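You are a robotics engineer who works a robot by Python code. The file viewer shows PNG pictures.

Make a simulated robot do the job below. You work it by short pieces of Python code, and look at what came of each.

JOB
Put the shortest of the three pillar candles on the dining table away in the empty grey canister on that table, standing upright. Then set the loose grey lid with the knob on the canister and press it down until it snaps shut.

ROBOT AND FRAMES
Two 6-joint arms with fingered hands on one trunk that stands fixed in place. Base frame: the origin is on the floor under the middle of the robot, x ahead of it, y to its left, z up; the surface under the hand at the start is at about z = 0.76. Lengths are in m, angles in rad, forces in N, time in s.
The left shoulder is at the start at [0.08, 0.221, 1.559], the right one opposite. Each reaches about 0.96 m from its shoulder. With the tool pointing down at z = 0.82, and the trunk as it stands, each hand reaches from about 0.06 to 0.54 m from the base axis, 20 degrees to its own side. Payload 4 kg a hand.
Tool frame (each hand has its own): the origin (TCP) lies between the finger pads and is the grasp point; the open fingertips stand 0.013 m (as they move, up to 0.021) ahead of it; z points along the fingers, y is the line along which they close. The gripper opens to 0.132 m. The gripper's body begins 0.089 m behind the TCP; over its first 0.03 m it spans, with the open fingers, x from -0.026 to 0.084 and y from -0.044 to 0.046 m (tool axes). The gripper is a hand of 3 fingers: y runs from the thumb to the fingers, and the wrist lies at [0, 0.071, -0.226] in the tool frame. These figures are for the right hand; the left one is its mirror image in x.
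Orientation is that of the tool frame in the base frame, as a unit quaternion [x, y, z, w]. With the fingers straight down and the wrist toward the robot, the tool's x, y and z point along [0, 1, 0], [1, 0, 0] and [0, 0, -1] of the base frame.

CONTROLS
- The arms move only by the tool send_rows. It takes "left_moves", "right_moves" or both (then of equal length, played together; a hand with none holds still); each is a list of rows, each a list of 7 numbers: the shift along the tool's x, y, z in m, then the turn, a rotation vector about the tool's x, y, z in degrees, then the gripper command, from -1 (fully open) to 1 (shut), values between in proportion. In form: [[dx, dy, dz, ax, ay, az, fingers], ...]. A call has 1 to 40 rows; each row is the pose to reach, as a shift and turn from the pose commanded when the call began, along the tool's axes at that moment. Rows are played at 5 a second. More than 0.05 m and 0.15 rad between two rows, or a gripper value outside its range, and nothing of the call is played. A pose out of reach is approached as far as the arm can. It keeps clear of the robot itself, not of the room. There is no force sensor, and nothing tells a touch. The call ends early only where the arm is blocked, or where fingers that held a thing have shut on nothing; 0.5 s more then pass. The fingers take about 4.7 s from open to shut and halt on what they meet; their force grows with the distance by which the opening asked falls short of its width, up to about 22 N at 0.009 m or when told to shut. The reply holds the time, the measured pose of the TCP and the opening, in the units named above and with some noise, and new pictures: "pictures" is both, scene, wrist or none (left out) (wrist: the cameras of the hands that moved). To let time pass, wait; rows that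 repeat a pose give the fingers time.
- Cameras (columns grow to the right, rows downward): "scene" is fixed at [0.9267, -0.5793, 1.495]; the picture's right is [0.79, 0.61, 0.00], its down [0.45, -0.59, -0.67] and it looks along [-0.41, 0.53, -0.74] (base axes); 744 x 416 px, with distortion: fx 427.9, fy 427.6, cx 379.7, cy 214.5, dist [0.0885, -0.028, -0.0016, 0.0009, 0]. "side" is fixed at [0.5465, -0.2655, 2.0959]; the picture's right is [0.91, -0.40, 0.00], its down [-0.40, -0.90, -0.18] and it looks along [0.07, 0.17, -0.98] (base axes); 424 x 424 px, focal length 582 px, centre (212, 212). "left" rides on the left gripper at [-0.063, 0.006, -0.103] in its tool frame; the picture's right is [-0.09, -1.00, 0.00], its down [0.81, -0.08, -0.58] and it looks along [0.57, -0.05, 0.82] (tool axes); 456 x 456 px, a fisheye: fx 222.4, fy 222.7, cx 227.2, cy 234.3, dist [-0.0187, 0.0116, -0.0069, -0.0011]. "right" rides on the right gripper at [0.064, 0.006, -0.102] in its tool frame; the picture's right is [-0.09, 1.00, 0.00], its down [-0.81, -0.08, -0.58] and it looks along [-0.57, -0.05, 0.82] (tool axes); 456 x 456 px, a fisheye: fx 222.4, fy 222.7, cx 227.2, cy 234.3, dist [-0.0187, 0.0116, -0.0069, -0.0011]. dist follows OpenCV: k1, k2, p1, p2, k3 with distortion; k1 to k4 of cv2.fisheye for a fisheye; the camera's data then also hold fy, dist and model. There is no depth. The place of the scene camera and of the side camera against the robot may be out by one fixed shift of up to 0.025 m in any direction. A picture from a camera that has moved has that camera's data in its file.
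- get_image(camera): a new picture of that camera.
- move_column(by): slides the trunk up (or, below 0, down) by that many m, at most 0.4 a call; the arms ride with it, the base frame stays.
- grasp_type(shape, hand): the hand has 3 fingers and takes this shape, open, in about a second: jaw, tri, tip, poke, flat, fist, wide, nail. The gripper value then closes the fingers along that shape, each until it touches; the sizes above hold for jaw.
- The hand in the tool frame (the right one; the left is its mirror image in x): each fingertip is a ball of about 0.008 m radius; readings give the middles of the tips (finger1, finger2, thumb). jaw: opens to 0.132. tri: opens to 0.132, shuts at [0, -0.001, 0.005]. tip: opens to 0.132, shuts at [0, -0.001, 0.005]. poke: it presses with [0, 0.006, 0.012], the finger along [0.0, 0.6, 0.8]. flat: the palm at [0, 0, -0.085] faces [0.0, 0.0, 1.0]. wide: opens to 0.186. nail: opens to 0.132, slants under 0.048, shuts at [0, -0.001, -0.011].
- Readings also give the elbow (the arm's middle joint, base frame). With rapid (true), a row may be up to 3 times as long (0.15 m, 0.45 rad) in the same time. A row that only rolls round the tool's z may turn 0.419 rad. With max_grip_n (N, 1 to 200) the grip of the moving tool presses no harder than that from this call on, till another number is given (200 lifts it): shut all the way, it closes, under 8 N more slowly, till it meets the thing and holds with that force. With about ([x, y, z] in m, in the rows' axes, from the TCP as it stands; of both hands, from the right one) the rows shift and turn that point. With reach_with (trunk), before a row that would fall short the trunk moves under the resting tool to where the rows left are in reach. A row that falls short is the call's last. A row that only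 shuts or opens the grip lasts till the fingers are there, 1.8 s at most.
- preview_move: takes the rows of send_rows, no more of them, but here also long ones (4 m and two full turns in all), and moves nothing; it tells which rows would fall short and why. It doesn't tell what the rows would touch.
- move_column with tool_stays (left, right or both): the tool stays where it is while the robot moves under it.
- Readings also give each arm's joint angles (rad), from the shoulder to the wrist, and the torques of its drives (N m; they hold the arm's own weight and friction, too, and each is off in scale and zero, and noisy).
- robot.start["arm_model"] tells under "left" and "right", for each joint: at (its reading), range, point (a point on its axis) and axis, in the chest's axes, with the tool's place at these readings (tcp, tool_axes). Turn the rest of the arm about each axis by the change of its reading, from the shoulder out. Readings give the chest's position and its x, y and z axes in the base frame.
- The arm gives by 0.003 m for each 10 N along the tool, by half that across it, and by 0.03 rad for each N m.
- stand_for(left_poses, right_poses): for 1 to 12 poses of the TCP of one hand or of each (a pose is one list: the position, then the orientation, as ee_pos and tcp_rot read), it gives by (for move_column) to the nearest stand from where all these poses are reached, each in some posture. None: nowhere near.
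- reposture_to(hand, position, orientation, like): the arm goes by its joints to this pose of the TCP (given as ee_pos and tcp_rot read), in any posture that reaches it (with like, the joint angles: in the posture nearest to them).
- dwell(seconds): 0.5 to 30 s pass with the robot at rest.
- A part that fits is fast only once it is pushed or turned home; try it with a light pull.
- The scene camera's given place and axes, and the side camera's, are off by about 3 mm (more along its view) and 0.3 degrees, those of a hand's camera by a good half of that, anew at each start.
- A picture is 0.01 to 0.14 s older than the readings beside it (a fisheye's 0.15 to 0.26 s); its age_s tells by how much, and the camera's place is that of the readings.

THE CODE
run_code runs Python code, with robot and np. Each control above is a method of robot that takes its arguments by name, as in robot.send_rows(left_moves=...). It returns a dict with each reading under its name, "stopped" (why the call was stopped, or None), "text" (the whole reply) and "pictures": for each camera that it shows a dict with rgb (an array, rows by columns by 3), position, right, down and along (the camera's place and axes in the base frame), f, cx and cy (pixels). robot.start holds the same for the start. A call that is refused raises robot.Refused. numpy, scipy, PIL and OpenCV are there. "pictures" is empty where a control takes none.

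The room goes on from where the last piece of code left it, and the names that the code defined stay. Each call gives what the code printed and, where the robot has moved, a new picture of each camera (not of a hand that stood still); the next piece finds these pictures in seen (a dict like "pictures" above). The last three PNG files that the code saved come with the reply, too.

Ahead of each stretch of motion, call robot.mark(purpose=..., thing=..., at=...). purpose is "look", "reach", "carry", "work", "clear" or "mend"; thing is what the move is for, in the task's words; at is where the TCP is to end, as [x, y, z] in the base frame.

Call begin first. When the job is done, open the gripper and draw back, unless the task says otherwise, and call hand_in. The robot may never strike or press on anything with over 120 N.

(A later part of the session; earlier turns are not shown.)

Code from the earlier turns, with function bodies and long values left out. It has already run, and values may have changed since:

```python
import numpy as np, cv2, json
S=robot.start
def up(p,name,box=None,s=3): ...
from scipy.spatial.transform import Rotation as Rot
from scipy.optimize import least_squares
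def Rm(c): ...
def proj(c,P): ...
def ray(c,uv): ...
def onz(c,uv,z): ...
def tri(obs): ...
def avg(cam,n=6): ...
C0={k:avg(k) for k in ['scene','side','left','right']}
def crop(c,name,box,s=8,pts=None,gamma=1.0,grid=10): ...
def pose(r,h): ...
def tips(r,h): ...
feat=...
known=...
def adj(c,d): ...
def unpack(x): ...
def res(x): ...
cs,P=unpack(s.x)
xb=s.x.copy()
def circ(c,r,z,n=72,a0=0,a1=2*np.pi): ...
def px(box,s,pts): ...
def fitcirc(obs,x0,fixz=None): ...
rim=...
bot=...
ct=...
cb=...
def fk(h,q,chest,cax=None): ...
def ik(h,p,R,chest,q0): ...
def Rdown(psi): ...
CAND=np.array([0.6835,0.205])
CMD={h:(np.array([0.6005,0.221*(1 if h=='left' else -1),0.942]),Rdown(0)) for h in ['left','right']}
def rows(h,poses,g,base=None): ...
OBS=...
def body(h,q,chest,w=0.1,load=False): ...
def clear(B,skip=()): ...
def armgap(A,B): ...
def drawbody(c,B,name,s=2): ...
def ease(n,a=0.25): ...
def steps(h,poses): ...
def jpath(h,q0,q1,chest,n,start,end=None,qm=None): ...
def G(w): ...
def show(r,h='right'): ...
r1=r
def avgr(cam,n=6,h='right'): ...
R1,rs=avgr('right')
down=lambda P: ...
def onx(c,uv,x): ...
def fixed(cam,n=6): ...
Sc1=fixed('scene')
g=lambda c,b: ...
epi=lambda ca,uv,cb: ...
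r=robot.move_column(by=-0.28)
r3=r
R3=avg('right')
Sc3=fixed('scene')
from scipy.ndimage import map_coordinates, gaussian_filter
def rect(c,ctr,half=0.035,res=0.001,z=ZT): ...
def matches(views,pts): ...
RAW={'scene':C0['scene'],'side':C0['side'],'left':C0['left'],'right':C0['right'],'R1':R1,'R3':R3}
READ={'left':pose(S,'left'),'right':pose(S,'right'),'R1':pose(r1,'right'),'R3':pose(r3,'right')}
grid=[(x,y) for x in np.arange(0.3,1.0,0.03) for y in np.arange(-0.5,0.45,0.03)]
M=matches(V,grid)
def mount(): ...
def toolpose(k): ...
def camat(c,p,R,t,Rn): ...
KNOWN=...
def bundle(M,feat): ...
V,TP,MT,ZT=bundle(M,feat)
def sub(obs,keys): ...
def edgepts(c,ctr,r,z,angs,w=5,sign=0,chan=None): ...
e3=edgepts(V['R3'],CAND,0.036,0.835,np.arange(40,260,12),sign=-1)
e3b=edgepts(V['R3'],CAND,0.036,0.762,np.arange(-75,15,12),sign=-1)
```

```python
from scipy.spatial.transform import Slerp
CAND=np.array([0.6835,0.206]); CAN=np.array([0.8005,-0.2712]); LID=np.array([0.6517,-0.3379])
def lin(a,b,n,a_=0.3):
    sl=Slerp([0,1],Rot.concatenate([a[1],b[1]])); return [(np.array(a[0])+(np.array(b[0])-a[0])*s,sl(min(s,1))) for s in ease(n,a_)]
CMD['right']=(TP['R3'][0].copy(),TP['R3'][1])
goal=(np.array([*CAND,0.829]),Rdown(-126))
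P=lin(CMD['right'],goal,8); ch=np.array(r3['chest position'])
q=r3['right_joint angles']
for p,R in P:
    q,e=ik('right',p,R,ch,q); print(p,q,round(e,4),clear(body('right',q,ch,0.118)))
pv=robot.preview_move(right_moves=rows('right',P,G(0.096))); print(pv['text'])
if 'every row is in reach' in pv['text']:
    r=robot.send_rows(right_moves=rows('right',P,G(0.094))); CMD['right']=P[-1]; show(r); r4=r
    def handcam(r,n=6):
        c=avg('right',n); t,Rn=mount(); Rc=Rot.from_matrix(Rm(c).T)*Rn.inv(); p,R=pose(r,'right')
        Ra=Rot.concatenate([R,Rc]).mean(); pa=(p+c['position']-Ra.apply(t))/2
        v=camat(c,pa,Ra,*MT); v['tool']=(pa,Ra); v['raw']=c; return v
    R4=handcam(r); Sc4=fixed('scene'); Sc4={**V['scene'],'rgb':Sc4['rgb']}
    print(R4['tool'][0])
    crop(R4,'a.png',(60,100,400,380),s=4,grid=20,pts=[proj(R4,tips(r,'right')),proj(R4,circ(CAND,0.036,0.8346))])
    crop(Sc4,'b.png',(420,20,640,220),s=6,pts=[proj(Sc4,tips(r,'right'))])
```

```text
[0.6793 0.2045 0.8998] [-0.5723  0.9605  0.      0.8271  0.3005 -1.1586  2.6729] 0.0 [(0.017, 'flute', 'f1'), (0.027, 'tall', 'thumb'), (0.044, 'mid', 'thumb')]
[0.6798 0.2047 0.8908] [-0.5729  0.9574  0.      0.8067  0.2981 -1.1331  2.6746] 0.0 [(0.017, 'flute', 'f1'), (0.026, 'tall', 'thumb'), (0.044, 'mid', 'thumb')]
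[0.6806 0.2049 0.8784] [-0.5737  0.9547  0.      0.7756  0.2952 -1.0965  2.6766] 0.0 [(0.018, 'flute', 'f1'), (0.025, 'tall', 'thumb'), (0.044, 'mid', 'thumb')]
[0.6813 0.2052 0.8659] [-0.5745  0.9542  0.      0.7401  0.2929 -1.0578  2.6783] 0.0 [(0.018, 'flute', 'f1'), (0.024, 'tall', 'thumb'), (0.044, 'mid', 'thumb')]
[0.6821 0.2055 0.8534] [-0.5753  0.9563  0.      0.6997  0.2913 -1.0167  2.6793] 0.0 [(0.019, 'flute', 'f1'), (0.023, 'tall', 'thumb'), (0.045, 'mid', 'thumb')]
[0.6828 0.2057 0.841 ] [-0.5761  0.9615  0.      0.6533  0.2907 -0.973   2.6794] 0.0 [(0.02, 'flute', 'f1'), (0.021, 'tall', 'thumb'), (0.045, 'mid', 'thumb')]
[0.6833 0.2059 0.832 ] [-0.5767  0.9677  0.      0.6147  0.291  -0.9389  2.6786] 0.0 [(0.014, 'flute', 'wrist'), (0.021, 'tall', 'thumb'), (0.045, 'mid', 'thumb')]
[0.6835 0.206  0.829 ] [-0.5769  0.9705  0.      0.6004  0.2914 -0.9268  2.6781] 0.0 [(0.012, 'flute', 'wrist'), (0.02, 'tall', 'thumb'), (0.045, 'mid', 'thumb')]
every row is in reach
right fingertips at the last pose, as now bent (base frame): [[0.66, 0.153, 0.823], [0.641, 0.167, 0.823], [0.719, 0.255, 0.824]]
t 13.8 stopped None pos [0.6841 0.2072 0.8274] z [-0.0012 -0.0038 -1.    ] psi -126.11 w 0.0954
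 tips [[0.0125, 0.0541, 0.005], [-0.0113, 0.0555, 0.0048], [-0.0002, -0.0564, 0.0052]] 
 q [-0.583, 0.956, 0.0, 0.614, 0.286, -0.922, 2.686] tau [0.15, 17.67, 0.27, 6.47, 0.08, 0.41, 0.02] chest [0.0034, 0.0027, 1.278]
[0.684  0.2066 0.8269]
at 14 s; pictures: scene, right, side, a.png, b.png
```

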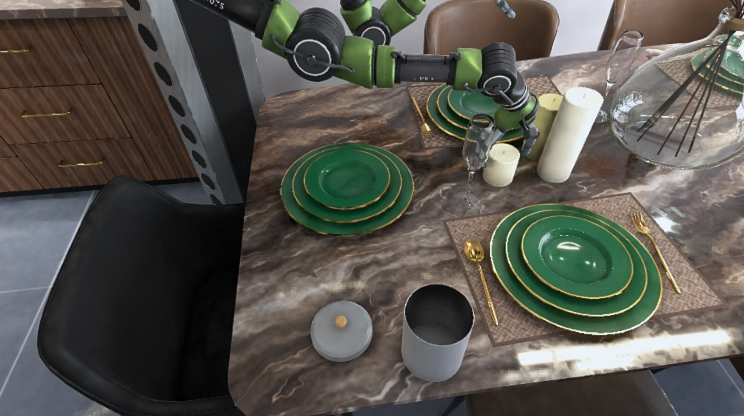

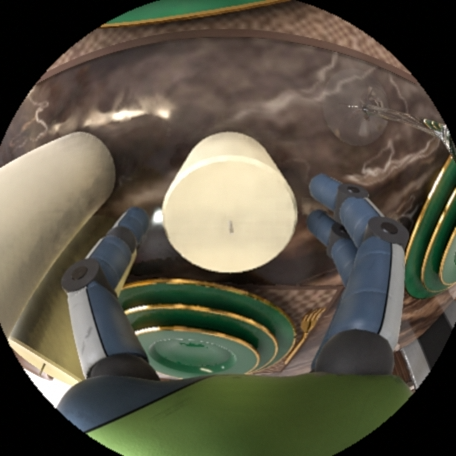

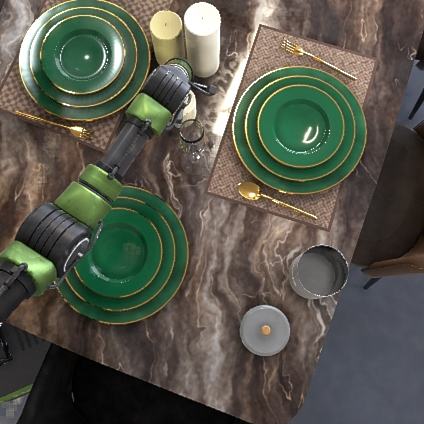

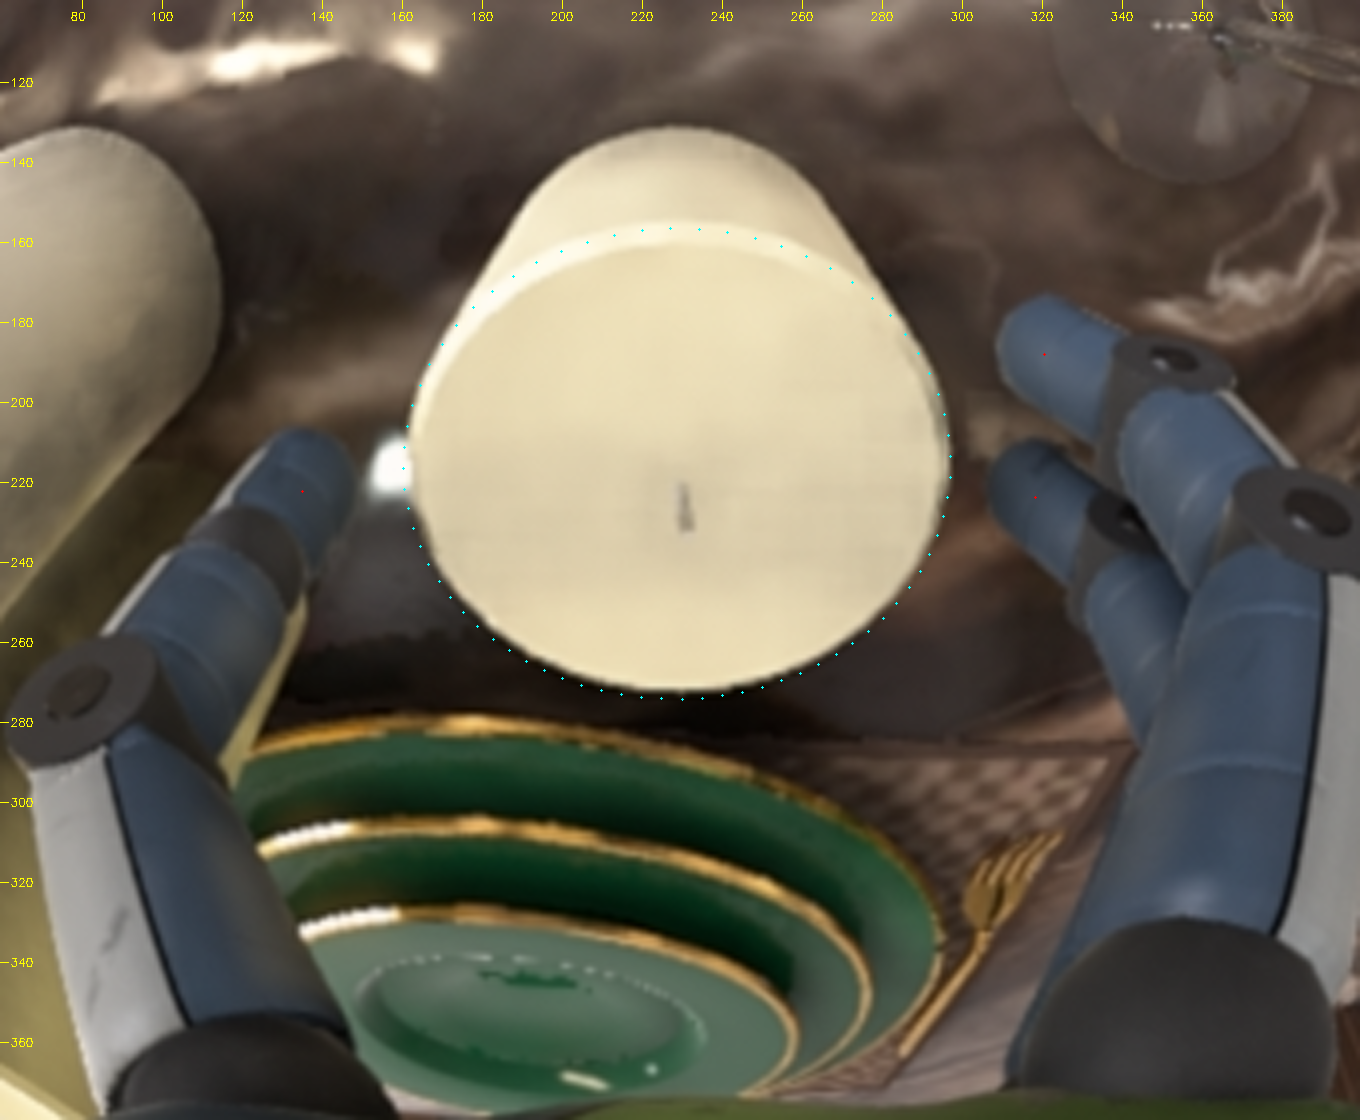

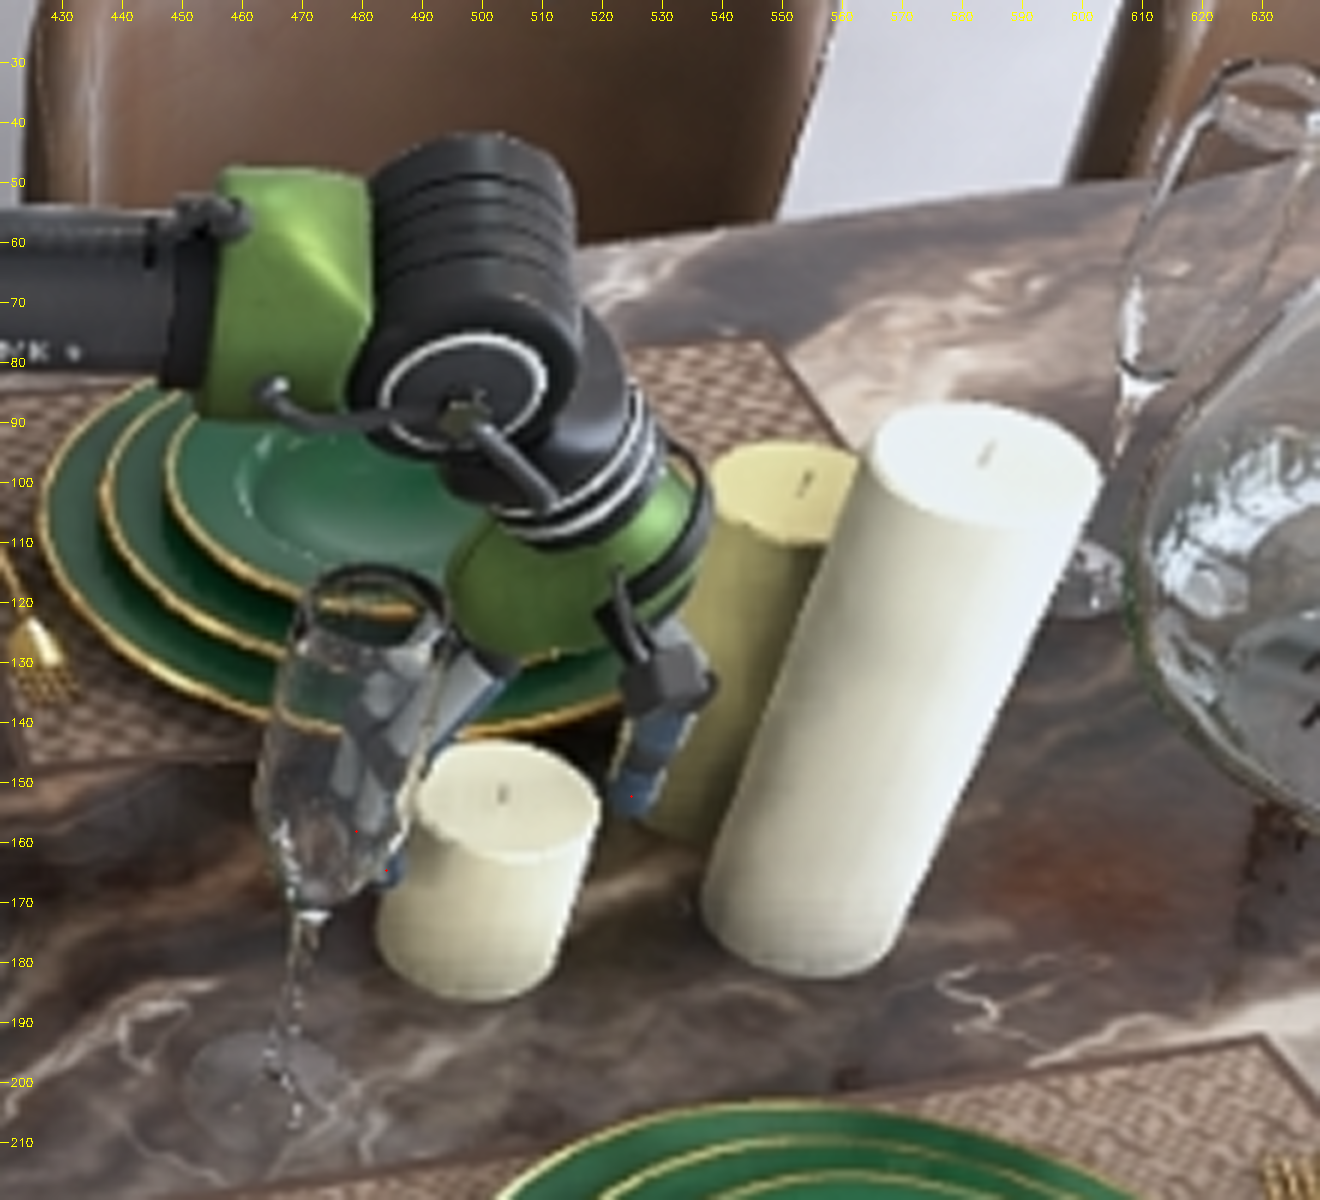

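```python
r=robot.send_rows(right_moves=[[0,0,0,0,0,0,1]],max_grip_n=18); print(r['text']); r5=r
R5=handcam(r)
def toolcam(c): return camat(c,np.zeros(3),Rot.identity(),*MT)
T5=toolcam(R5); T4=toolcam(R4)
for T in (T4,T5):
    e=edgepts(T,[0,0],0.035,-0.008,np.r_[np.arange(120,245,10)],sign=-1,w=6); print(fitcirc([(T,e)],[0,0,-0.008,0.035],fixz=-0.0075))
    e=edgepts(T,[0,0],0.036,0.066,np.r_[np.arange(-50,51,10)],sign=-1,w=6); print(fitcirc([(T,e)],[0,0,0.066,0.036],fixz=0.066))
crop(T5,'a.png',(60,100,420,380),s=4,grid=20,pts=[proj(T5,r['right_fingertips']),proj(T5,circ([0,0],0.036,-0.0075)),proj(T5,circ([0,0],0.036,0.066))])
```

```text
time_s: 16.1
left_ee_pos: [0.4859, 0.641, 1.017]
left_tcp_rot: [0.315, 0.775, 0.507, 0.206]
left_grip_width: 0.132
left_shape: jaw
left_fingertips: [[-0.0118, 0.0739, 0.0054], [0.0123, 0.0739, 0.0051], [-0.0004, -0.0752, 0.0036]]
left_joint angles: [0.806, 0.321, 0.0, 2.128, 0.005, -1.986, -0.005]
left_joint torques: [-0.16, 13.13, -0.34, 6.21, 0.0, 0.57, -0.02]
left_elbow: [0.1872, 0.3322, 0.9322]
right_ee_pos: [0.6841, 0.2073, 0.827]
right_tcp_rot: [0.951, -0.31, 0.0, 0.002]
right_grip_width: 0.0631
right_shape: jaw
right_fingertips: [[0.0119, 0.0391, 0.0051], [-0.0118, 0.0408, 0.005], [-0.0004, -0.0406, 0.004]]
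right_joint angles: [-0.583, 0.958, 0.0, 0.611, 0.284, -0.922, 2.686]
right_joint torques: [0.47, 18.1, 0.28, 6.96, 0.18, 0.39, -0.01]
right_elbow: [0.3518, -0.0408, 1.0944]
right joints allow a turn about the tool's z of: [0.175, -0.349]
trunk travel left (down, up): [-0.531, 0.309]
chest position: [0.0036, 0.0027, 1.2779]
chest axes: [[1.0, 0.0, -0.0029], [0.0, 1.0, -0.002], [0.0029, 0.002, 1.0]]
(array([ 0.0005,  0.001 , -0.0086,  0.035 ]), np.float64(0.086664594810689))
(array([-0.0003,  0.001 ,  0.066 ,  0.0364]), np.float64(0.0635830540184389))
(array([-0.0012,  0.0002, -0.0091,  0.0352]), np.float64(0.17214890059278334))
(array([-0.0006, -0.    ,  0.0661,  0.0366]), np.float64(0.12001605636685334))
at 16 s; pictures: scene, right, side, a.png
```

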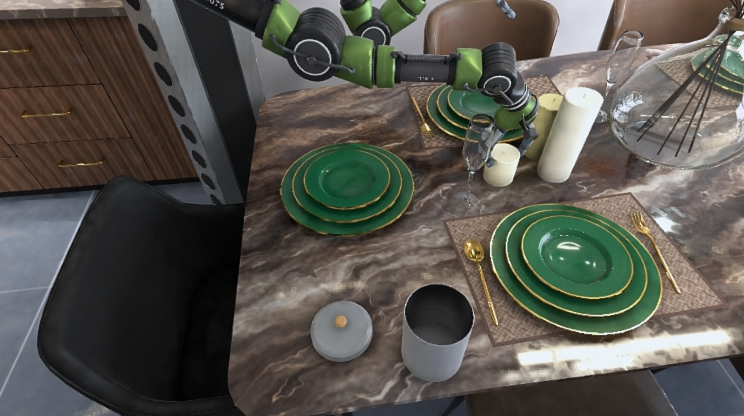

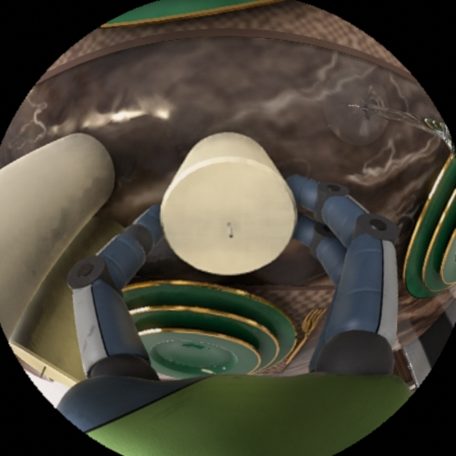

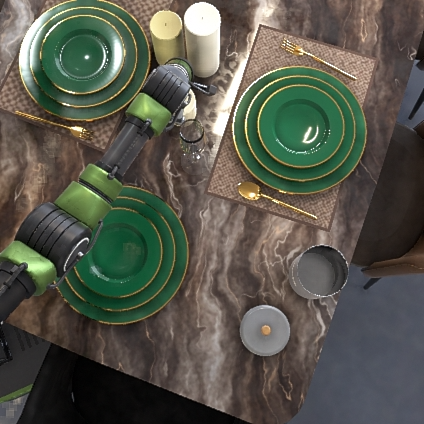

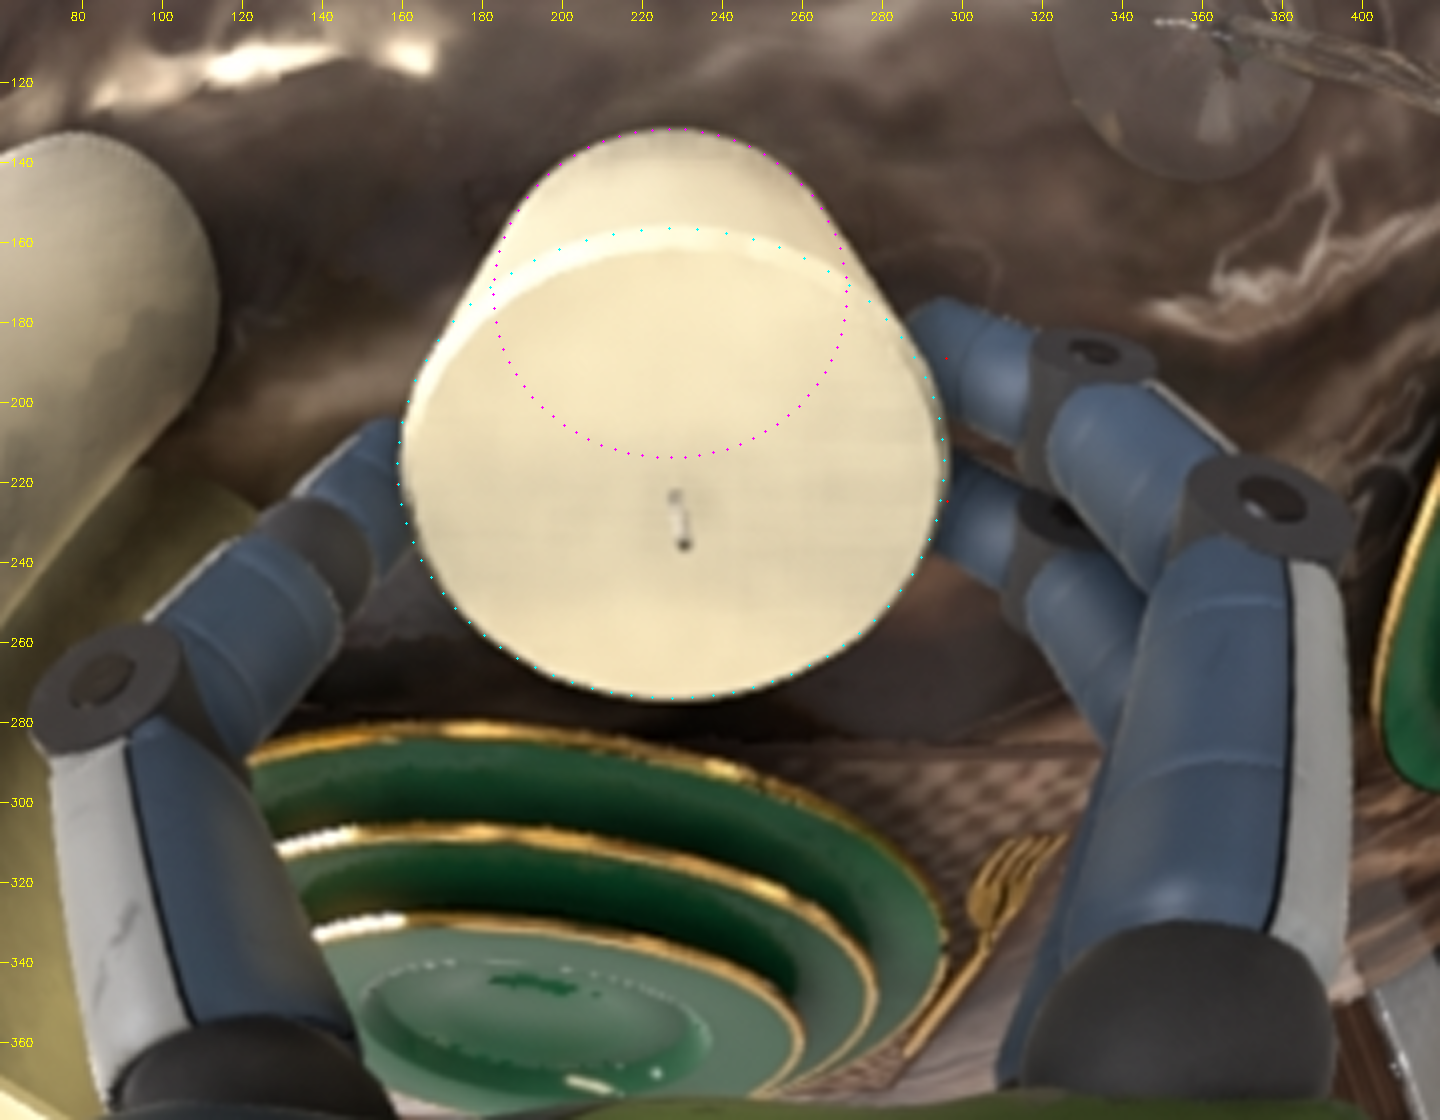

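```python
CMD['right']=(np.array([0.684,0.2068,0.827]),Rdown(-126))
robot.mark(purpose='carry',thing='shortest pillar candle',at=[0.8005,-0.2712,0.9])
P=lin(CMD['right'],(np.array([0.684,0.2068,1.0]),Rdown(-125)),11,0.35)
pv=robot.preview_move(right_moves=rows('right',P,1)); print(pv['text'])
if 'every row is in reach' in pv['text']:
    r=robot.send_rows(right_moves=rows('right',P,1)); CMD['right']=P[-1]; show(r); r6=r
    R6=handcam(r); T=toolcam(R6)
    e=edgepts(T,[0,0],0.035,-0.008,np.r_[np.arange(120,245,10)],sign=-1,w=6); print(fitcirc([(T,e)],[0,0,-0.008,0.035],fixz=-0.0075))
    e=edgepts(T,[0,0],0.036,0.066,np.r_[np.arange(-50,51,10)],sign=-1,w=6); print(fitcirc([(T,e)],[0,0,0.066,0.036],fixz=0.066))
    crop(T,'a.png',(60,100,420,380),s=4,grid=20,pts=[proj(T,r['right_fingertips']),proj(T,circ([0,0],0.036,-0.0075)),proj(T,circ([0,0],0.036,0.066))])
```

```text
every row is in reach
right fingertips at the last pose, as now bent (base frame): [[0.672, 0.167, 0.996], [0.651, 0.18, 0.996], [0.708, 0.24, 0.997]]
t 18.8 stopped None pos [0.6841 0.2047 1.0008] z [ 0.0013 -0.0025 -1.    ] psi -125.02 w 0.0631
 tips [[0.0119, 0.0384, 0.0053], [-0.0118, 0.0408, 0.005], [-0.0004, -0.0406, 0.004]] 
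 q [-0.579, 1.04, 0.0, 0.958, 0.244, -1.34, 2.787] tau [0.46, 19.59, 0.35, 7.79, 0.22, 0.37, 0.04] chest [0.0038, 0.0028, 1.2779]
(array([-0.0014,  0.0001, -0.0079,  0.035 ]), np.float64(0.17094267285417236))
(array([-0.001 , -0.0003, -0.0069,  0.0364]), np.float64(0.06471168246717122))
at 19 s; pictures: scene, right, side, a.png
```

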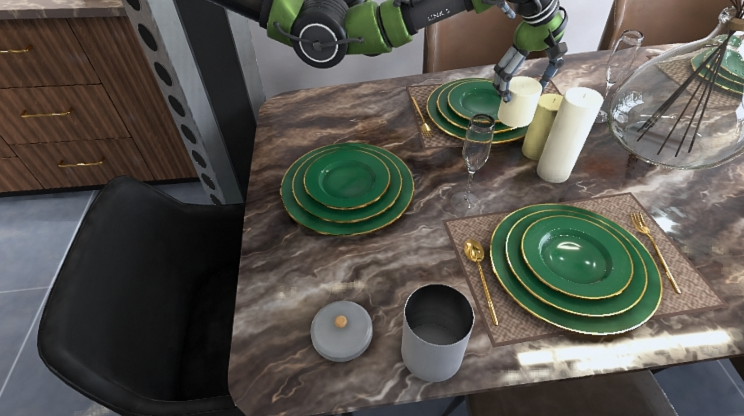

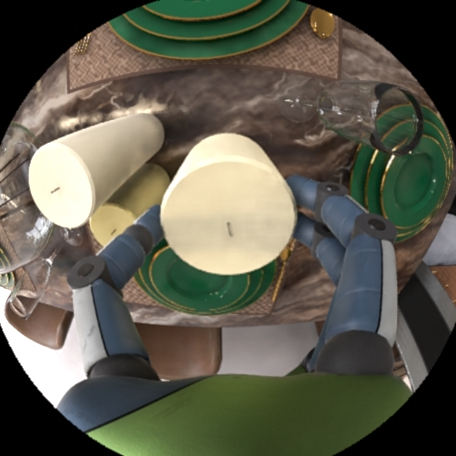

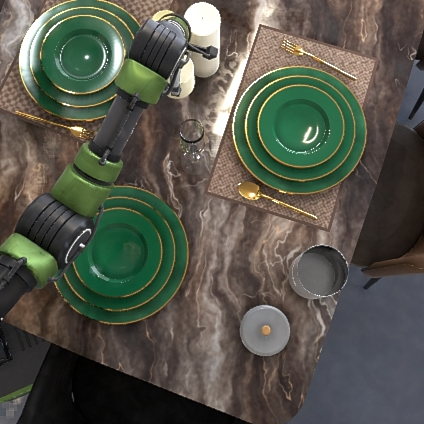

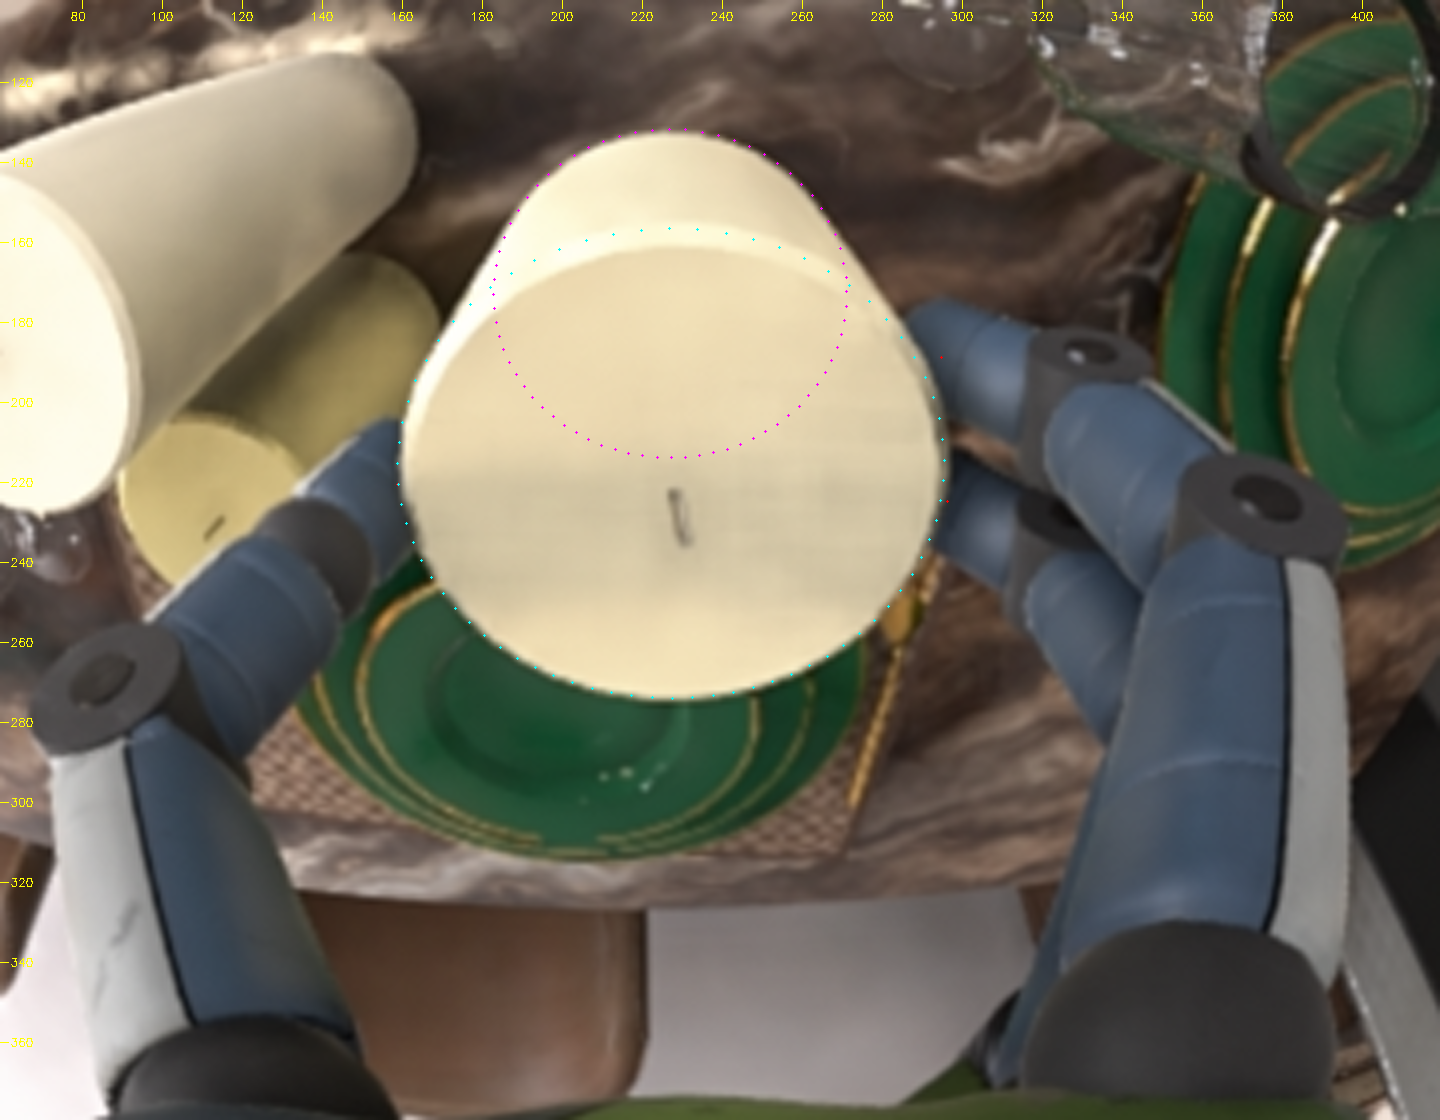

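```python
from scipy.special import comb
def bez(ctrl,Ra,Rb,n,a_=0.3,rs=lambda s:s):
    ctrl=np.array(ctrl,float); m=len(ctrl)-1; t=np.linspace(0,1,1001)
    C=sum(comb(m,i)*((1-t)**(m-i)*t**i)[:,None]*ctrl[i] for i in range(m+1)); L=np.r_[0,np.cumsum(np.linalg.norm(np.diff(C,axis=0),axis=1))]; L/=L[-1]
    sl=Slerp([0,1],Rot.concatenate([Ra,Rb]))
    return [(np.array([np.interp(s,L,C[:,k]) for k in range(3)]),sl(float(np.clip(rs(s),0,1)))) for s in ease(n,a_)]
p0=CMD['right'][0]
P=bez([p0,[0.70,0.20,1.13],[0.77,0.05,1.15],[0.8005,-0.2712,1.08],[0.8005,-0.2712,0.98]],CMD['right'][1],Rdown(-142),24,0.3,lambda s:s**1.3)
q=r6['right_joint angles']; ch=np.array(r6['chest position']); worst=1
for p,R in P:
    q,e=ik('right',p,R,ch,q); c_=clear(body('right',q,ch,0.11,True),skip=('can',))[0]; worst=min(worst,c_[0]); print(p,q,round(e,4),c_)
print(steps('right',P))
pv=robot.preview_move(right_moves=rows('right',P,1)); print(pv['text'])
if 'every row is in reach' in pv['text'] and worst>0.025:
    r=robot.send_rows(right_moves=rows('right',P,1)); CMD['right']=P[-1]; show(r); r7=r
    R7=handcam(r); Sc7={**V['scene'],'rgb':avg('scene')['rgb']}
    crop(R7,'a.png',(0,0,456,456),s=3,grid=50,pts=[proj(R7,circ(CAN,0.0522,0.8952)),proj(R7,circ(LID,0.055,0.775))])
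```

```text
[0.6846 0.2065 1.0048] [-0.575   1.0663  0.      0.9265  0.2502 -1.3387  2.7824] 0.0 (0.024, 'flute', 'f1')
[0.6857 0.2056 1.0121] [-0.5732  1.0773  0.      0.9264  0.2498 -1.3493  2.7847] 0.0 (0.025, 'flute', 'f1')
[0.6879 0.2034 1.024 ] [-0.5689  1.0949  0.      0.9263  0.2498 -1.3667  2.7878] 0.0 (0.03, 'flute', 'f1')
[0.692  0.1976 1.0409] [-0.559   1.1193  0.      0.9276  0.2516 -1.3927  2.79  ] 0.0 (0.039, 'flute', 'load')
[0.6987 0.1854 1.061 ] [-0.5391  1.1461  0.      0.9337  0.2577 -1.4272  2.7879] 0.0 (0.036, 'flute', 'load')
[0.7079 0.1647 1.0799] [-0.5067  1.1669  0.      0.9494  0.2697 -1.4673  2.7792] 0.0 (0.034, 'flute', 'load')
[0.7182 0.1372 1.0941] [-0.4644  1.1767  0.      0.9741  0.2866 -1.5074  2.7647] 0.0 (0.035, 'flute', 'load')
[0.7281 0.1065 1.103 ] [-0.4177  1.1773  0.      1.0022  0.3055 -1.5426  2.7473] 0.0 (0.038, 'flute', 'load')
[0.7374 0.0747 1.1078] [-0.3693  1.1723  0.      1.0288  0.3251 -1.5716  2.7284] 0.0 (0.045, 'flute', 'load')
[0.7459 0.0424 1.1093] [-0.3201  1.1643  0.      1.0519  0.3446 -1.5945  2.7081] 0.0 (0.056, 'flute', 'load')
[0.7537 0.0098 1.1084] [-0.2705  1.1547  0.      1.0699  0.3638 -1.6116  2.6865] 0.0 (0.071, 'flute', 'load')
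[ 0.7609 -0.0227  1.1055] [-0.221   1.1446  0.      1.0824  0.3823 -1.6231  2.6635] 0.0 (0.09, 'flute', 'load')
[ 0.7676 -0.0552  1.1007] [-0.1716  1.1345  0.      1.0886  0.4001 -1.629   2.639 ] 0.0 (0.112, 'flute', 'load')
[ 0.7737 -0.0875  1.0943] [-0.1228  1.1247  0.      1.0883  0.4168 -1.6294  2.6127] 0.0 (0.137, 'flute', 'load')
[ 0.7794 -0.1194  1.0861] [-0.0747  1.1154  0.      1.0813  0.4324 -1.6241  2.5846] 0.0 (0.162, 'flute', 'load')
[ 0.7846 -0.151   1.0762] [-0.0277  1.1067  0.      1.0671  0.4468 -1.613   2.5546] 0.0 (0.181, 'plateF', 'load')
[ 0.7892 -0.1819  1.0641] [ 0.0177  1.0983  0.      1.0458  0.4599 -1.5955  2.5225] 0.0 (0.179, 'plateF', 'load')
[ 0.7933 -0.211   1.0499] [ 0.06    1.0899  0.      1.0178  0.4712 -1.5715  2.4892] 0.0 (0.178, 'plateF', 'load')
[ 0.7965 -0.2357  1.0341] [ 0.0953  1.0809  0.      0.9868  0.4801 -1.5427  2.4577] 0.0 (0.178, 'plateF', 'load')
[ 0.7986 -0.2539  1.0179] [ 0.1208  1.0705  0.      0.9581  0.4858 -1.5123  2.4317] 0.0 (0.177, 'plateF', 'load')
[ 0.7998 -0.2647  1.0033] [ 0.1357  1.0591  0.      0.9368  0.4885 -1.4847  2.4137] 0.0 (0.174, 'plateF', 'load')
[ 0.8003 -0.2694  0.9921] [ 0.142   1.0485  0.      0.9244  0.4888 -1.4638  2.4041] 0.0 (0.171, 'plateF', 'load')
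[ 0.8005 -0.2709  0.9848] [ 0.1438  1.0406  0.      0.9185  0.4881 -1.4502  2.4   ] 0.0 (0.167, 'plateF', 'load')
[ 0.8005 -0.2712  0.98  ] [ 0.144   1.0349  0.      0.9155  0.4872 -1.4413  2.3984] 0.0 (0.165, 'plateF', 'load')
(np.float64(0.0334810299021094), 0.019974198879352388)
every row is in reach
right fingertips at the last pose, as now bent (base frame): [[0.777, -0.305, 0.974], [0.762, -0.287, 0.975], [0.833, -0.246, 0.976]]
at 19 s; pictures: scene, side
```

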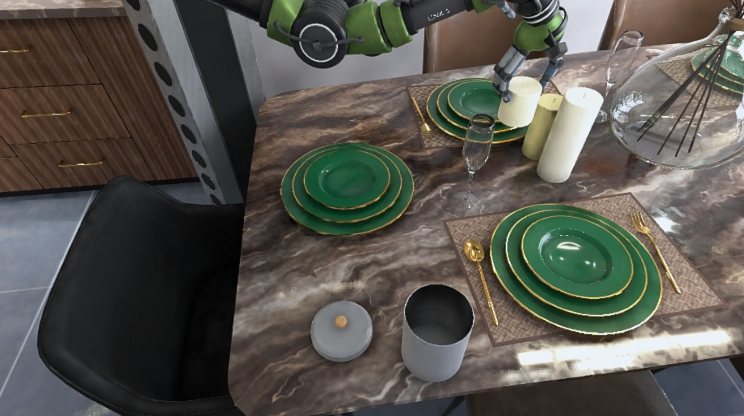

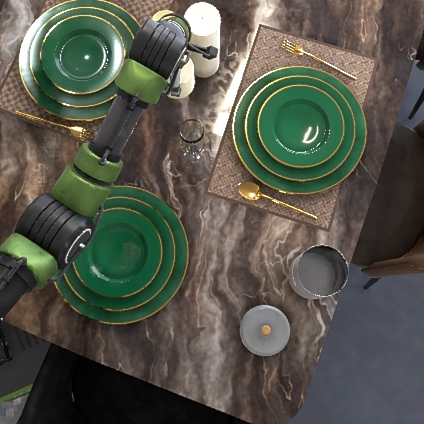

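```python
r=robot.send_rows(right_moves=rows('right',P,1)); CMD['right']=P[-1]; show(r); r7=r
R7=handcam(r); Sc7={**V['scene'],'rgb':avg('scene')['rgb']}; print(R7['tool'][0])
crop(R7,'a.png',(0,0,456,456),s=3,grid=50,pts=[proj(R7,circ(CAN,0.0522,0.8952)),proj(R7,circ(LID,0.055,0.775))])
crop(Sc7,'b.png',(370,180,540,390),s=6,pts=[proj(Sc7,tips(r,'right')),proj(Sc7,circ(CAN,0.0522,0.8952))])
```

```text
t 24.6 stopped None pos [ 0.7998 -0.272   0.9801] z [ 0.0008  0.0063 -1.    ] psi -141.95 w 0.0629
 tips [[0.012, 0.0389, 0.0059], [-0.0118, 0.0408, 0.005], [-0.0004, -0.0406, 0.004]] 
 q [0.147, 1.009, 0.0, 0.958, 0.494, -1.454, 2.402] tau [0.3, 18.51, 0.53, 7.12, 0.58, 0.46, -0.05] chest [0.005, 0.0004, 1.2785]
[ 0.8002 -0.2723  0.9798]
at 25 s; pictures: scene, right, side, a.png, b.png
```

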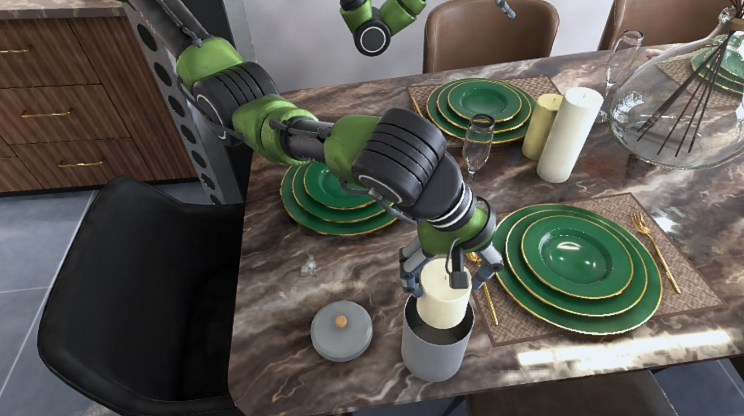

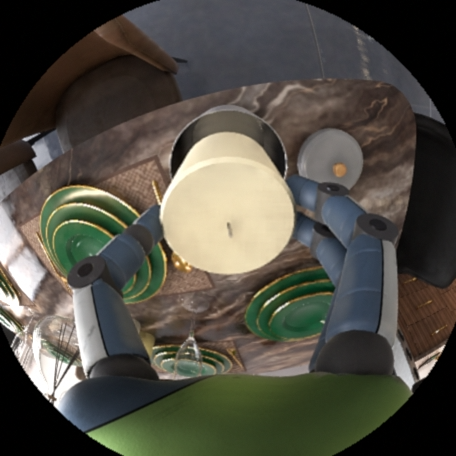

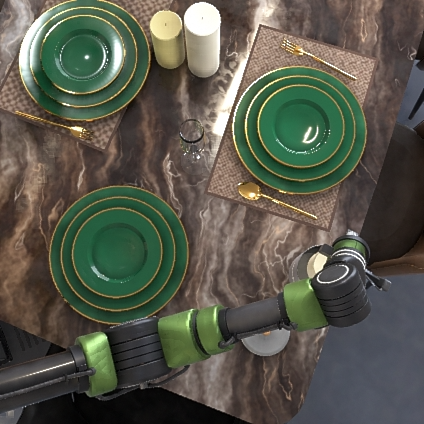

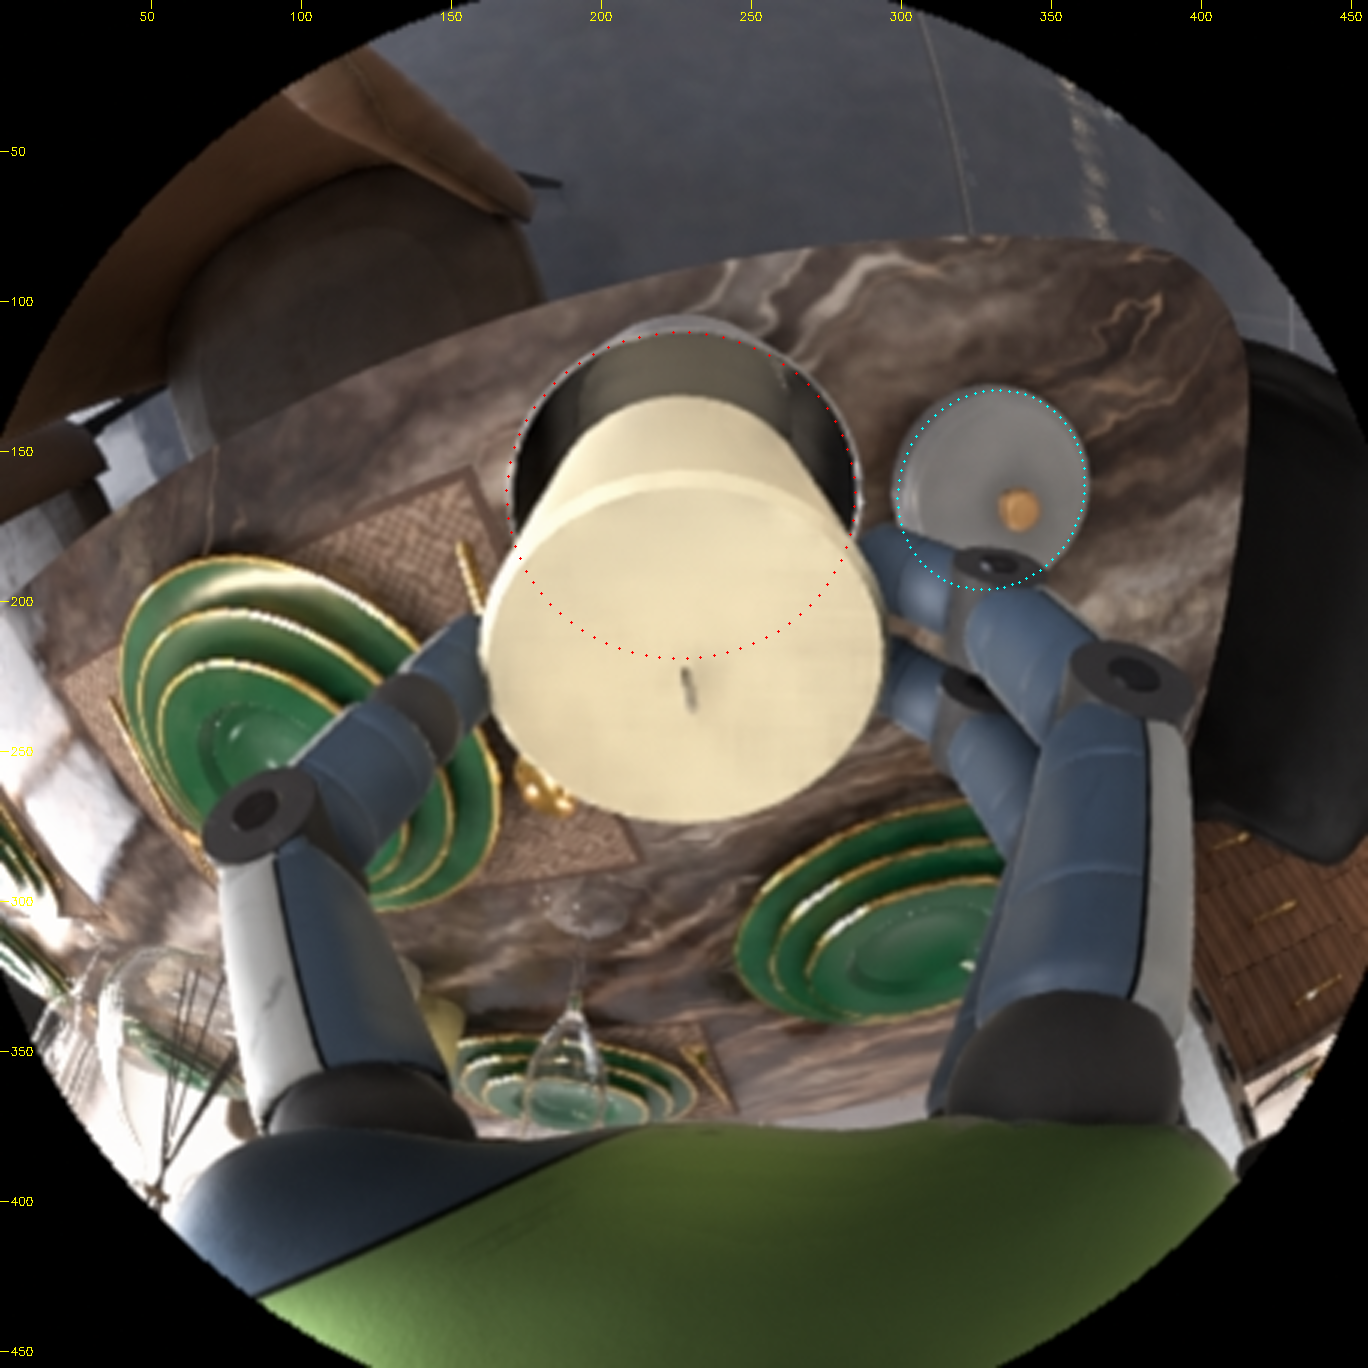

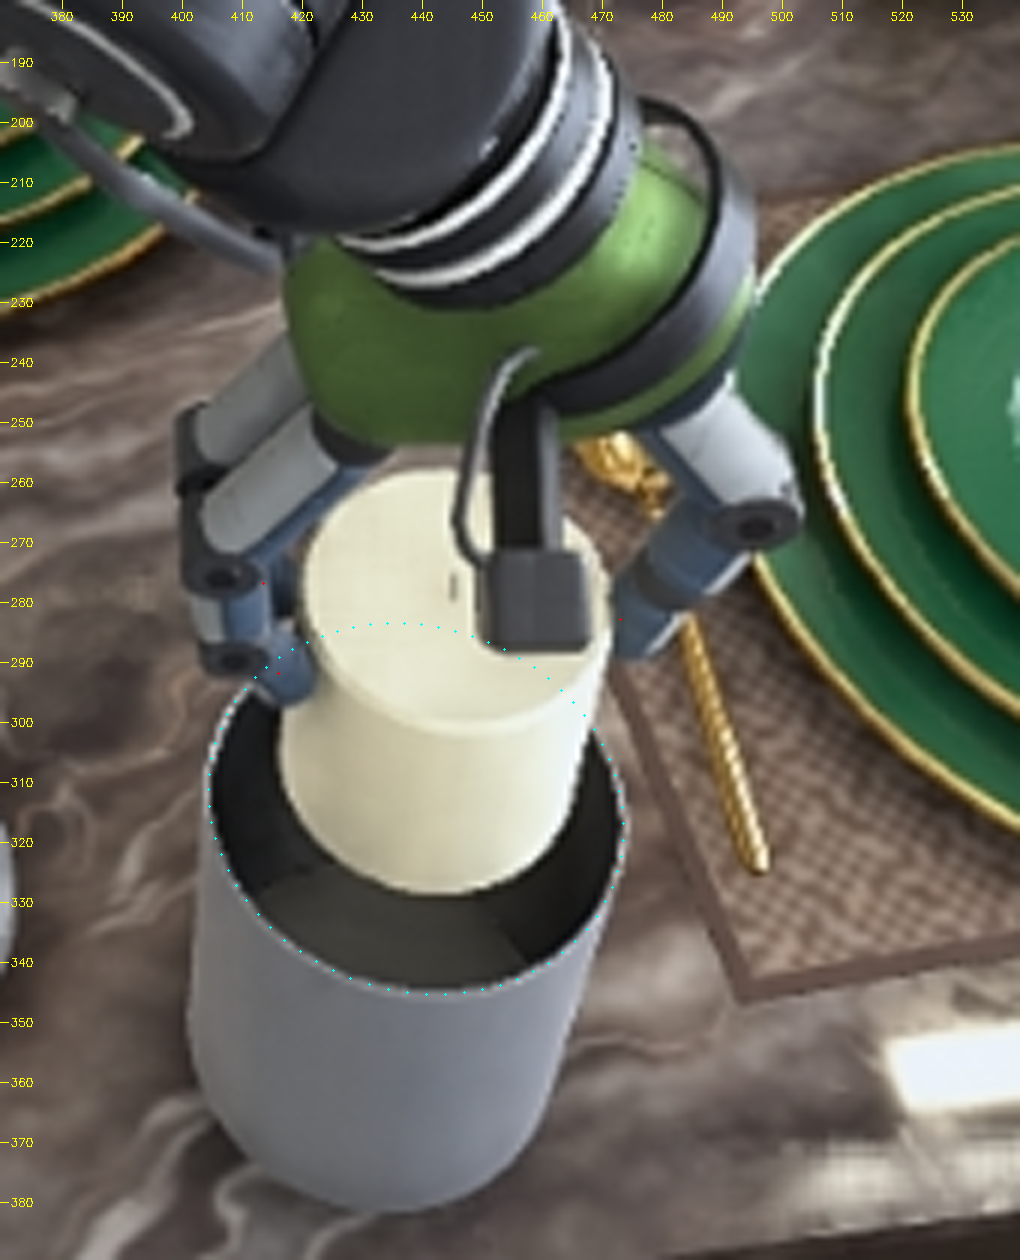

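```python
def ridgepts(c,ctr,r,z,angs,w=4):
    return edgepts(c,ctr,r,z,angs,w=w,sign=1)
e7=ridgepts(R7,CAN,0.052,0.8952,np.arange(-150,50,8)); f7=fitcirc([(R7,e7)],[*CAN,0.8952,0.052],fixz=0.8952); print('inner rim',f7)
CMD['right']=R7['tool']; print(CMD['right'][1].apply([0,0,1]))
c=(f7[0][:2]+CAN)/2
P=lin(CMD['right'],(np.array([*c,0.9055]),Rdown(-142)),9,0.4)
r=robot.send_rows(right_moves=rows('right',P,1)); CMD['right']=P[-1]; show(r); r8=r
R8=handcam(r); Sc8={**V['scene'],'rgb':avg('scene')['rgb']}; print(R8['tool'][0],R8['tool'][1].apply([0,0,1]))
e8=ridgepts(R8,CAN,0.052,0.8952,np.arange(-110,20,8)); print('inner rim',fitcirc([(R8,e8)],[*CAN,0.8952,0.052],fixz=0.8952),fitcirc([(R8,e8),(R7,e7)],[*CAN,0.8952,0.052]))
crop(R8,'a.png',(60,80,420,380),s=4,grid=20,pts=[proj(R8,circ(CAN,0.0522,0.8952)),e8])
crop(Sc8,'b.png',(370,220,510,390),s=7,pts=[proj(Sc8,tips(r,'right')),proj(Sc8,circ(CAN,0.0522,0.8952))])
```

```text
inner rim (array([ 0.8   , -0.2725,  0.8964,  0.0514]), np.float64(1.1487187548040747))
[ 0.0013  0.0055 -1.    ]
t 27.0 stopped None pos [ 0.801  -0.2717  0.9056] z [ 0.0027 -0.0036 -1.    ] psi -142.31 w 0.0629
 tips [[0.012, 0.0389, 0.0059], [-0.0118, 0.0408, 0.005], [-0.0004, -0.0406, 0.004]] 
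 q [0.141, 0.942, 0.0, 0.866, 0.496, -1.306, 2.334] tau [0.48, 18.26, 0.09, 7.67, 0.55, 0.3, 0.06] chest [0.0048, 0.0005, 1.2785]
[ 0.8012 -0.2714  0.9048] [ 0.0037 -0.0016 -1.    ]
inner rim (array([ 0.7998, -0.2734,  0.8929,  0.0515]), np.float64(0.2854505185624997)) (array([ 0.8002, -0.2733,  0.8954,  0.0512]), np.float64(1.082709702644534))
at 27 s; pictures: scene, right, side, a.png, b.png
```

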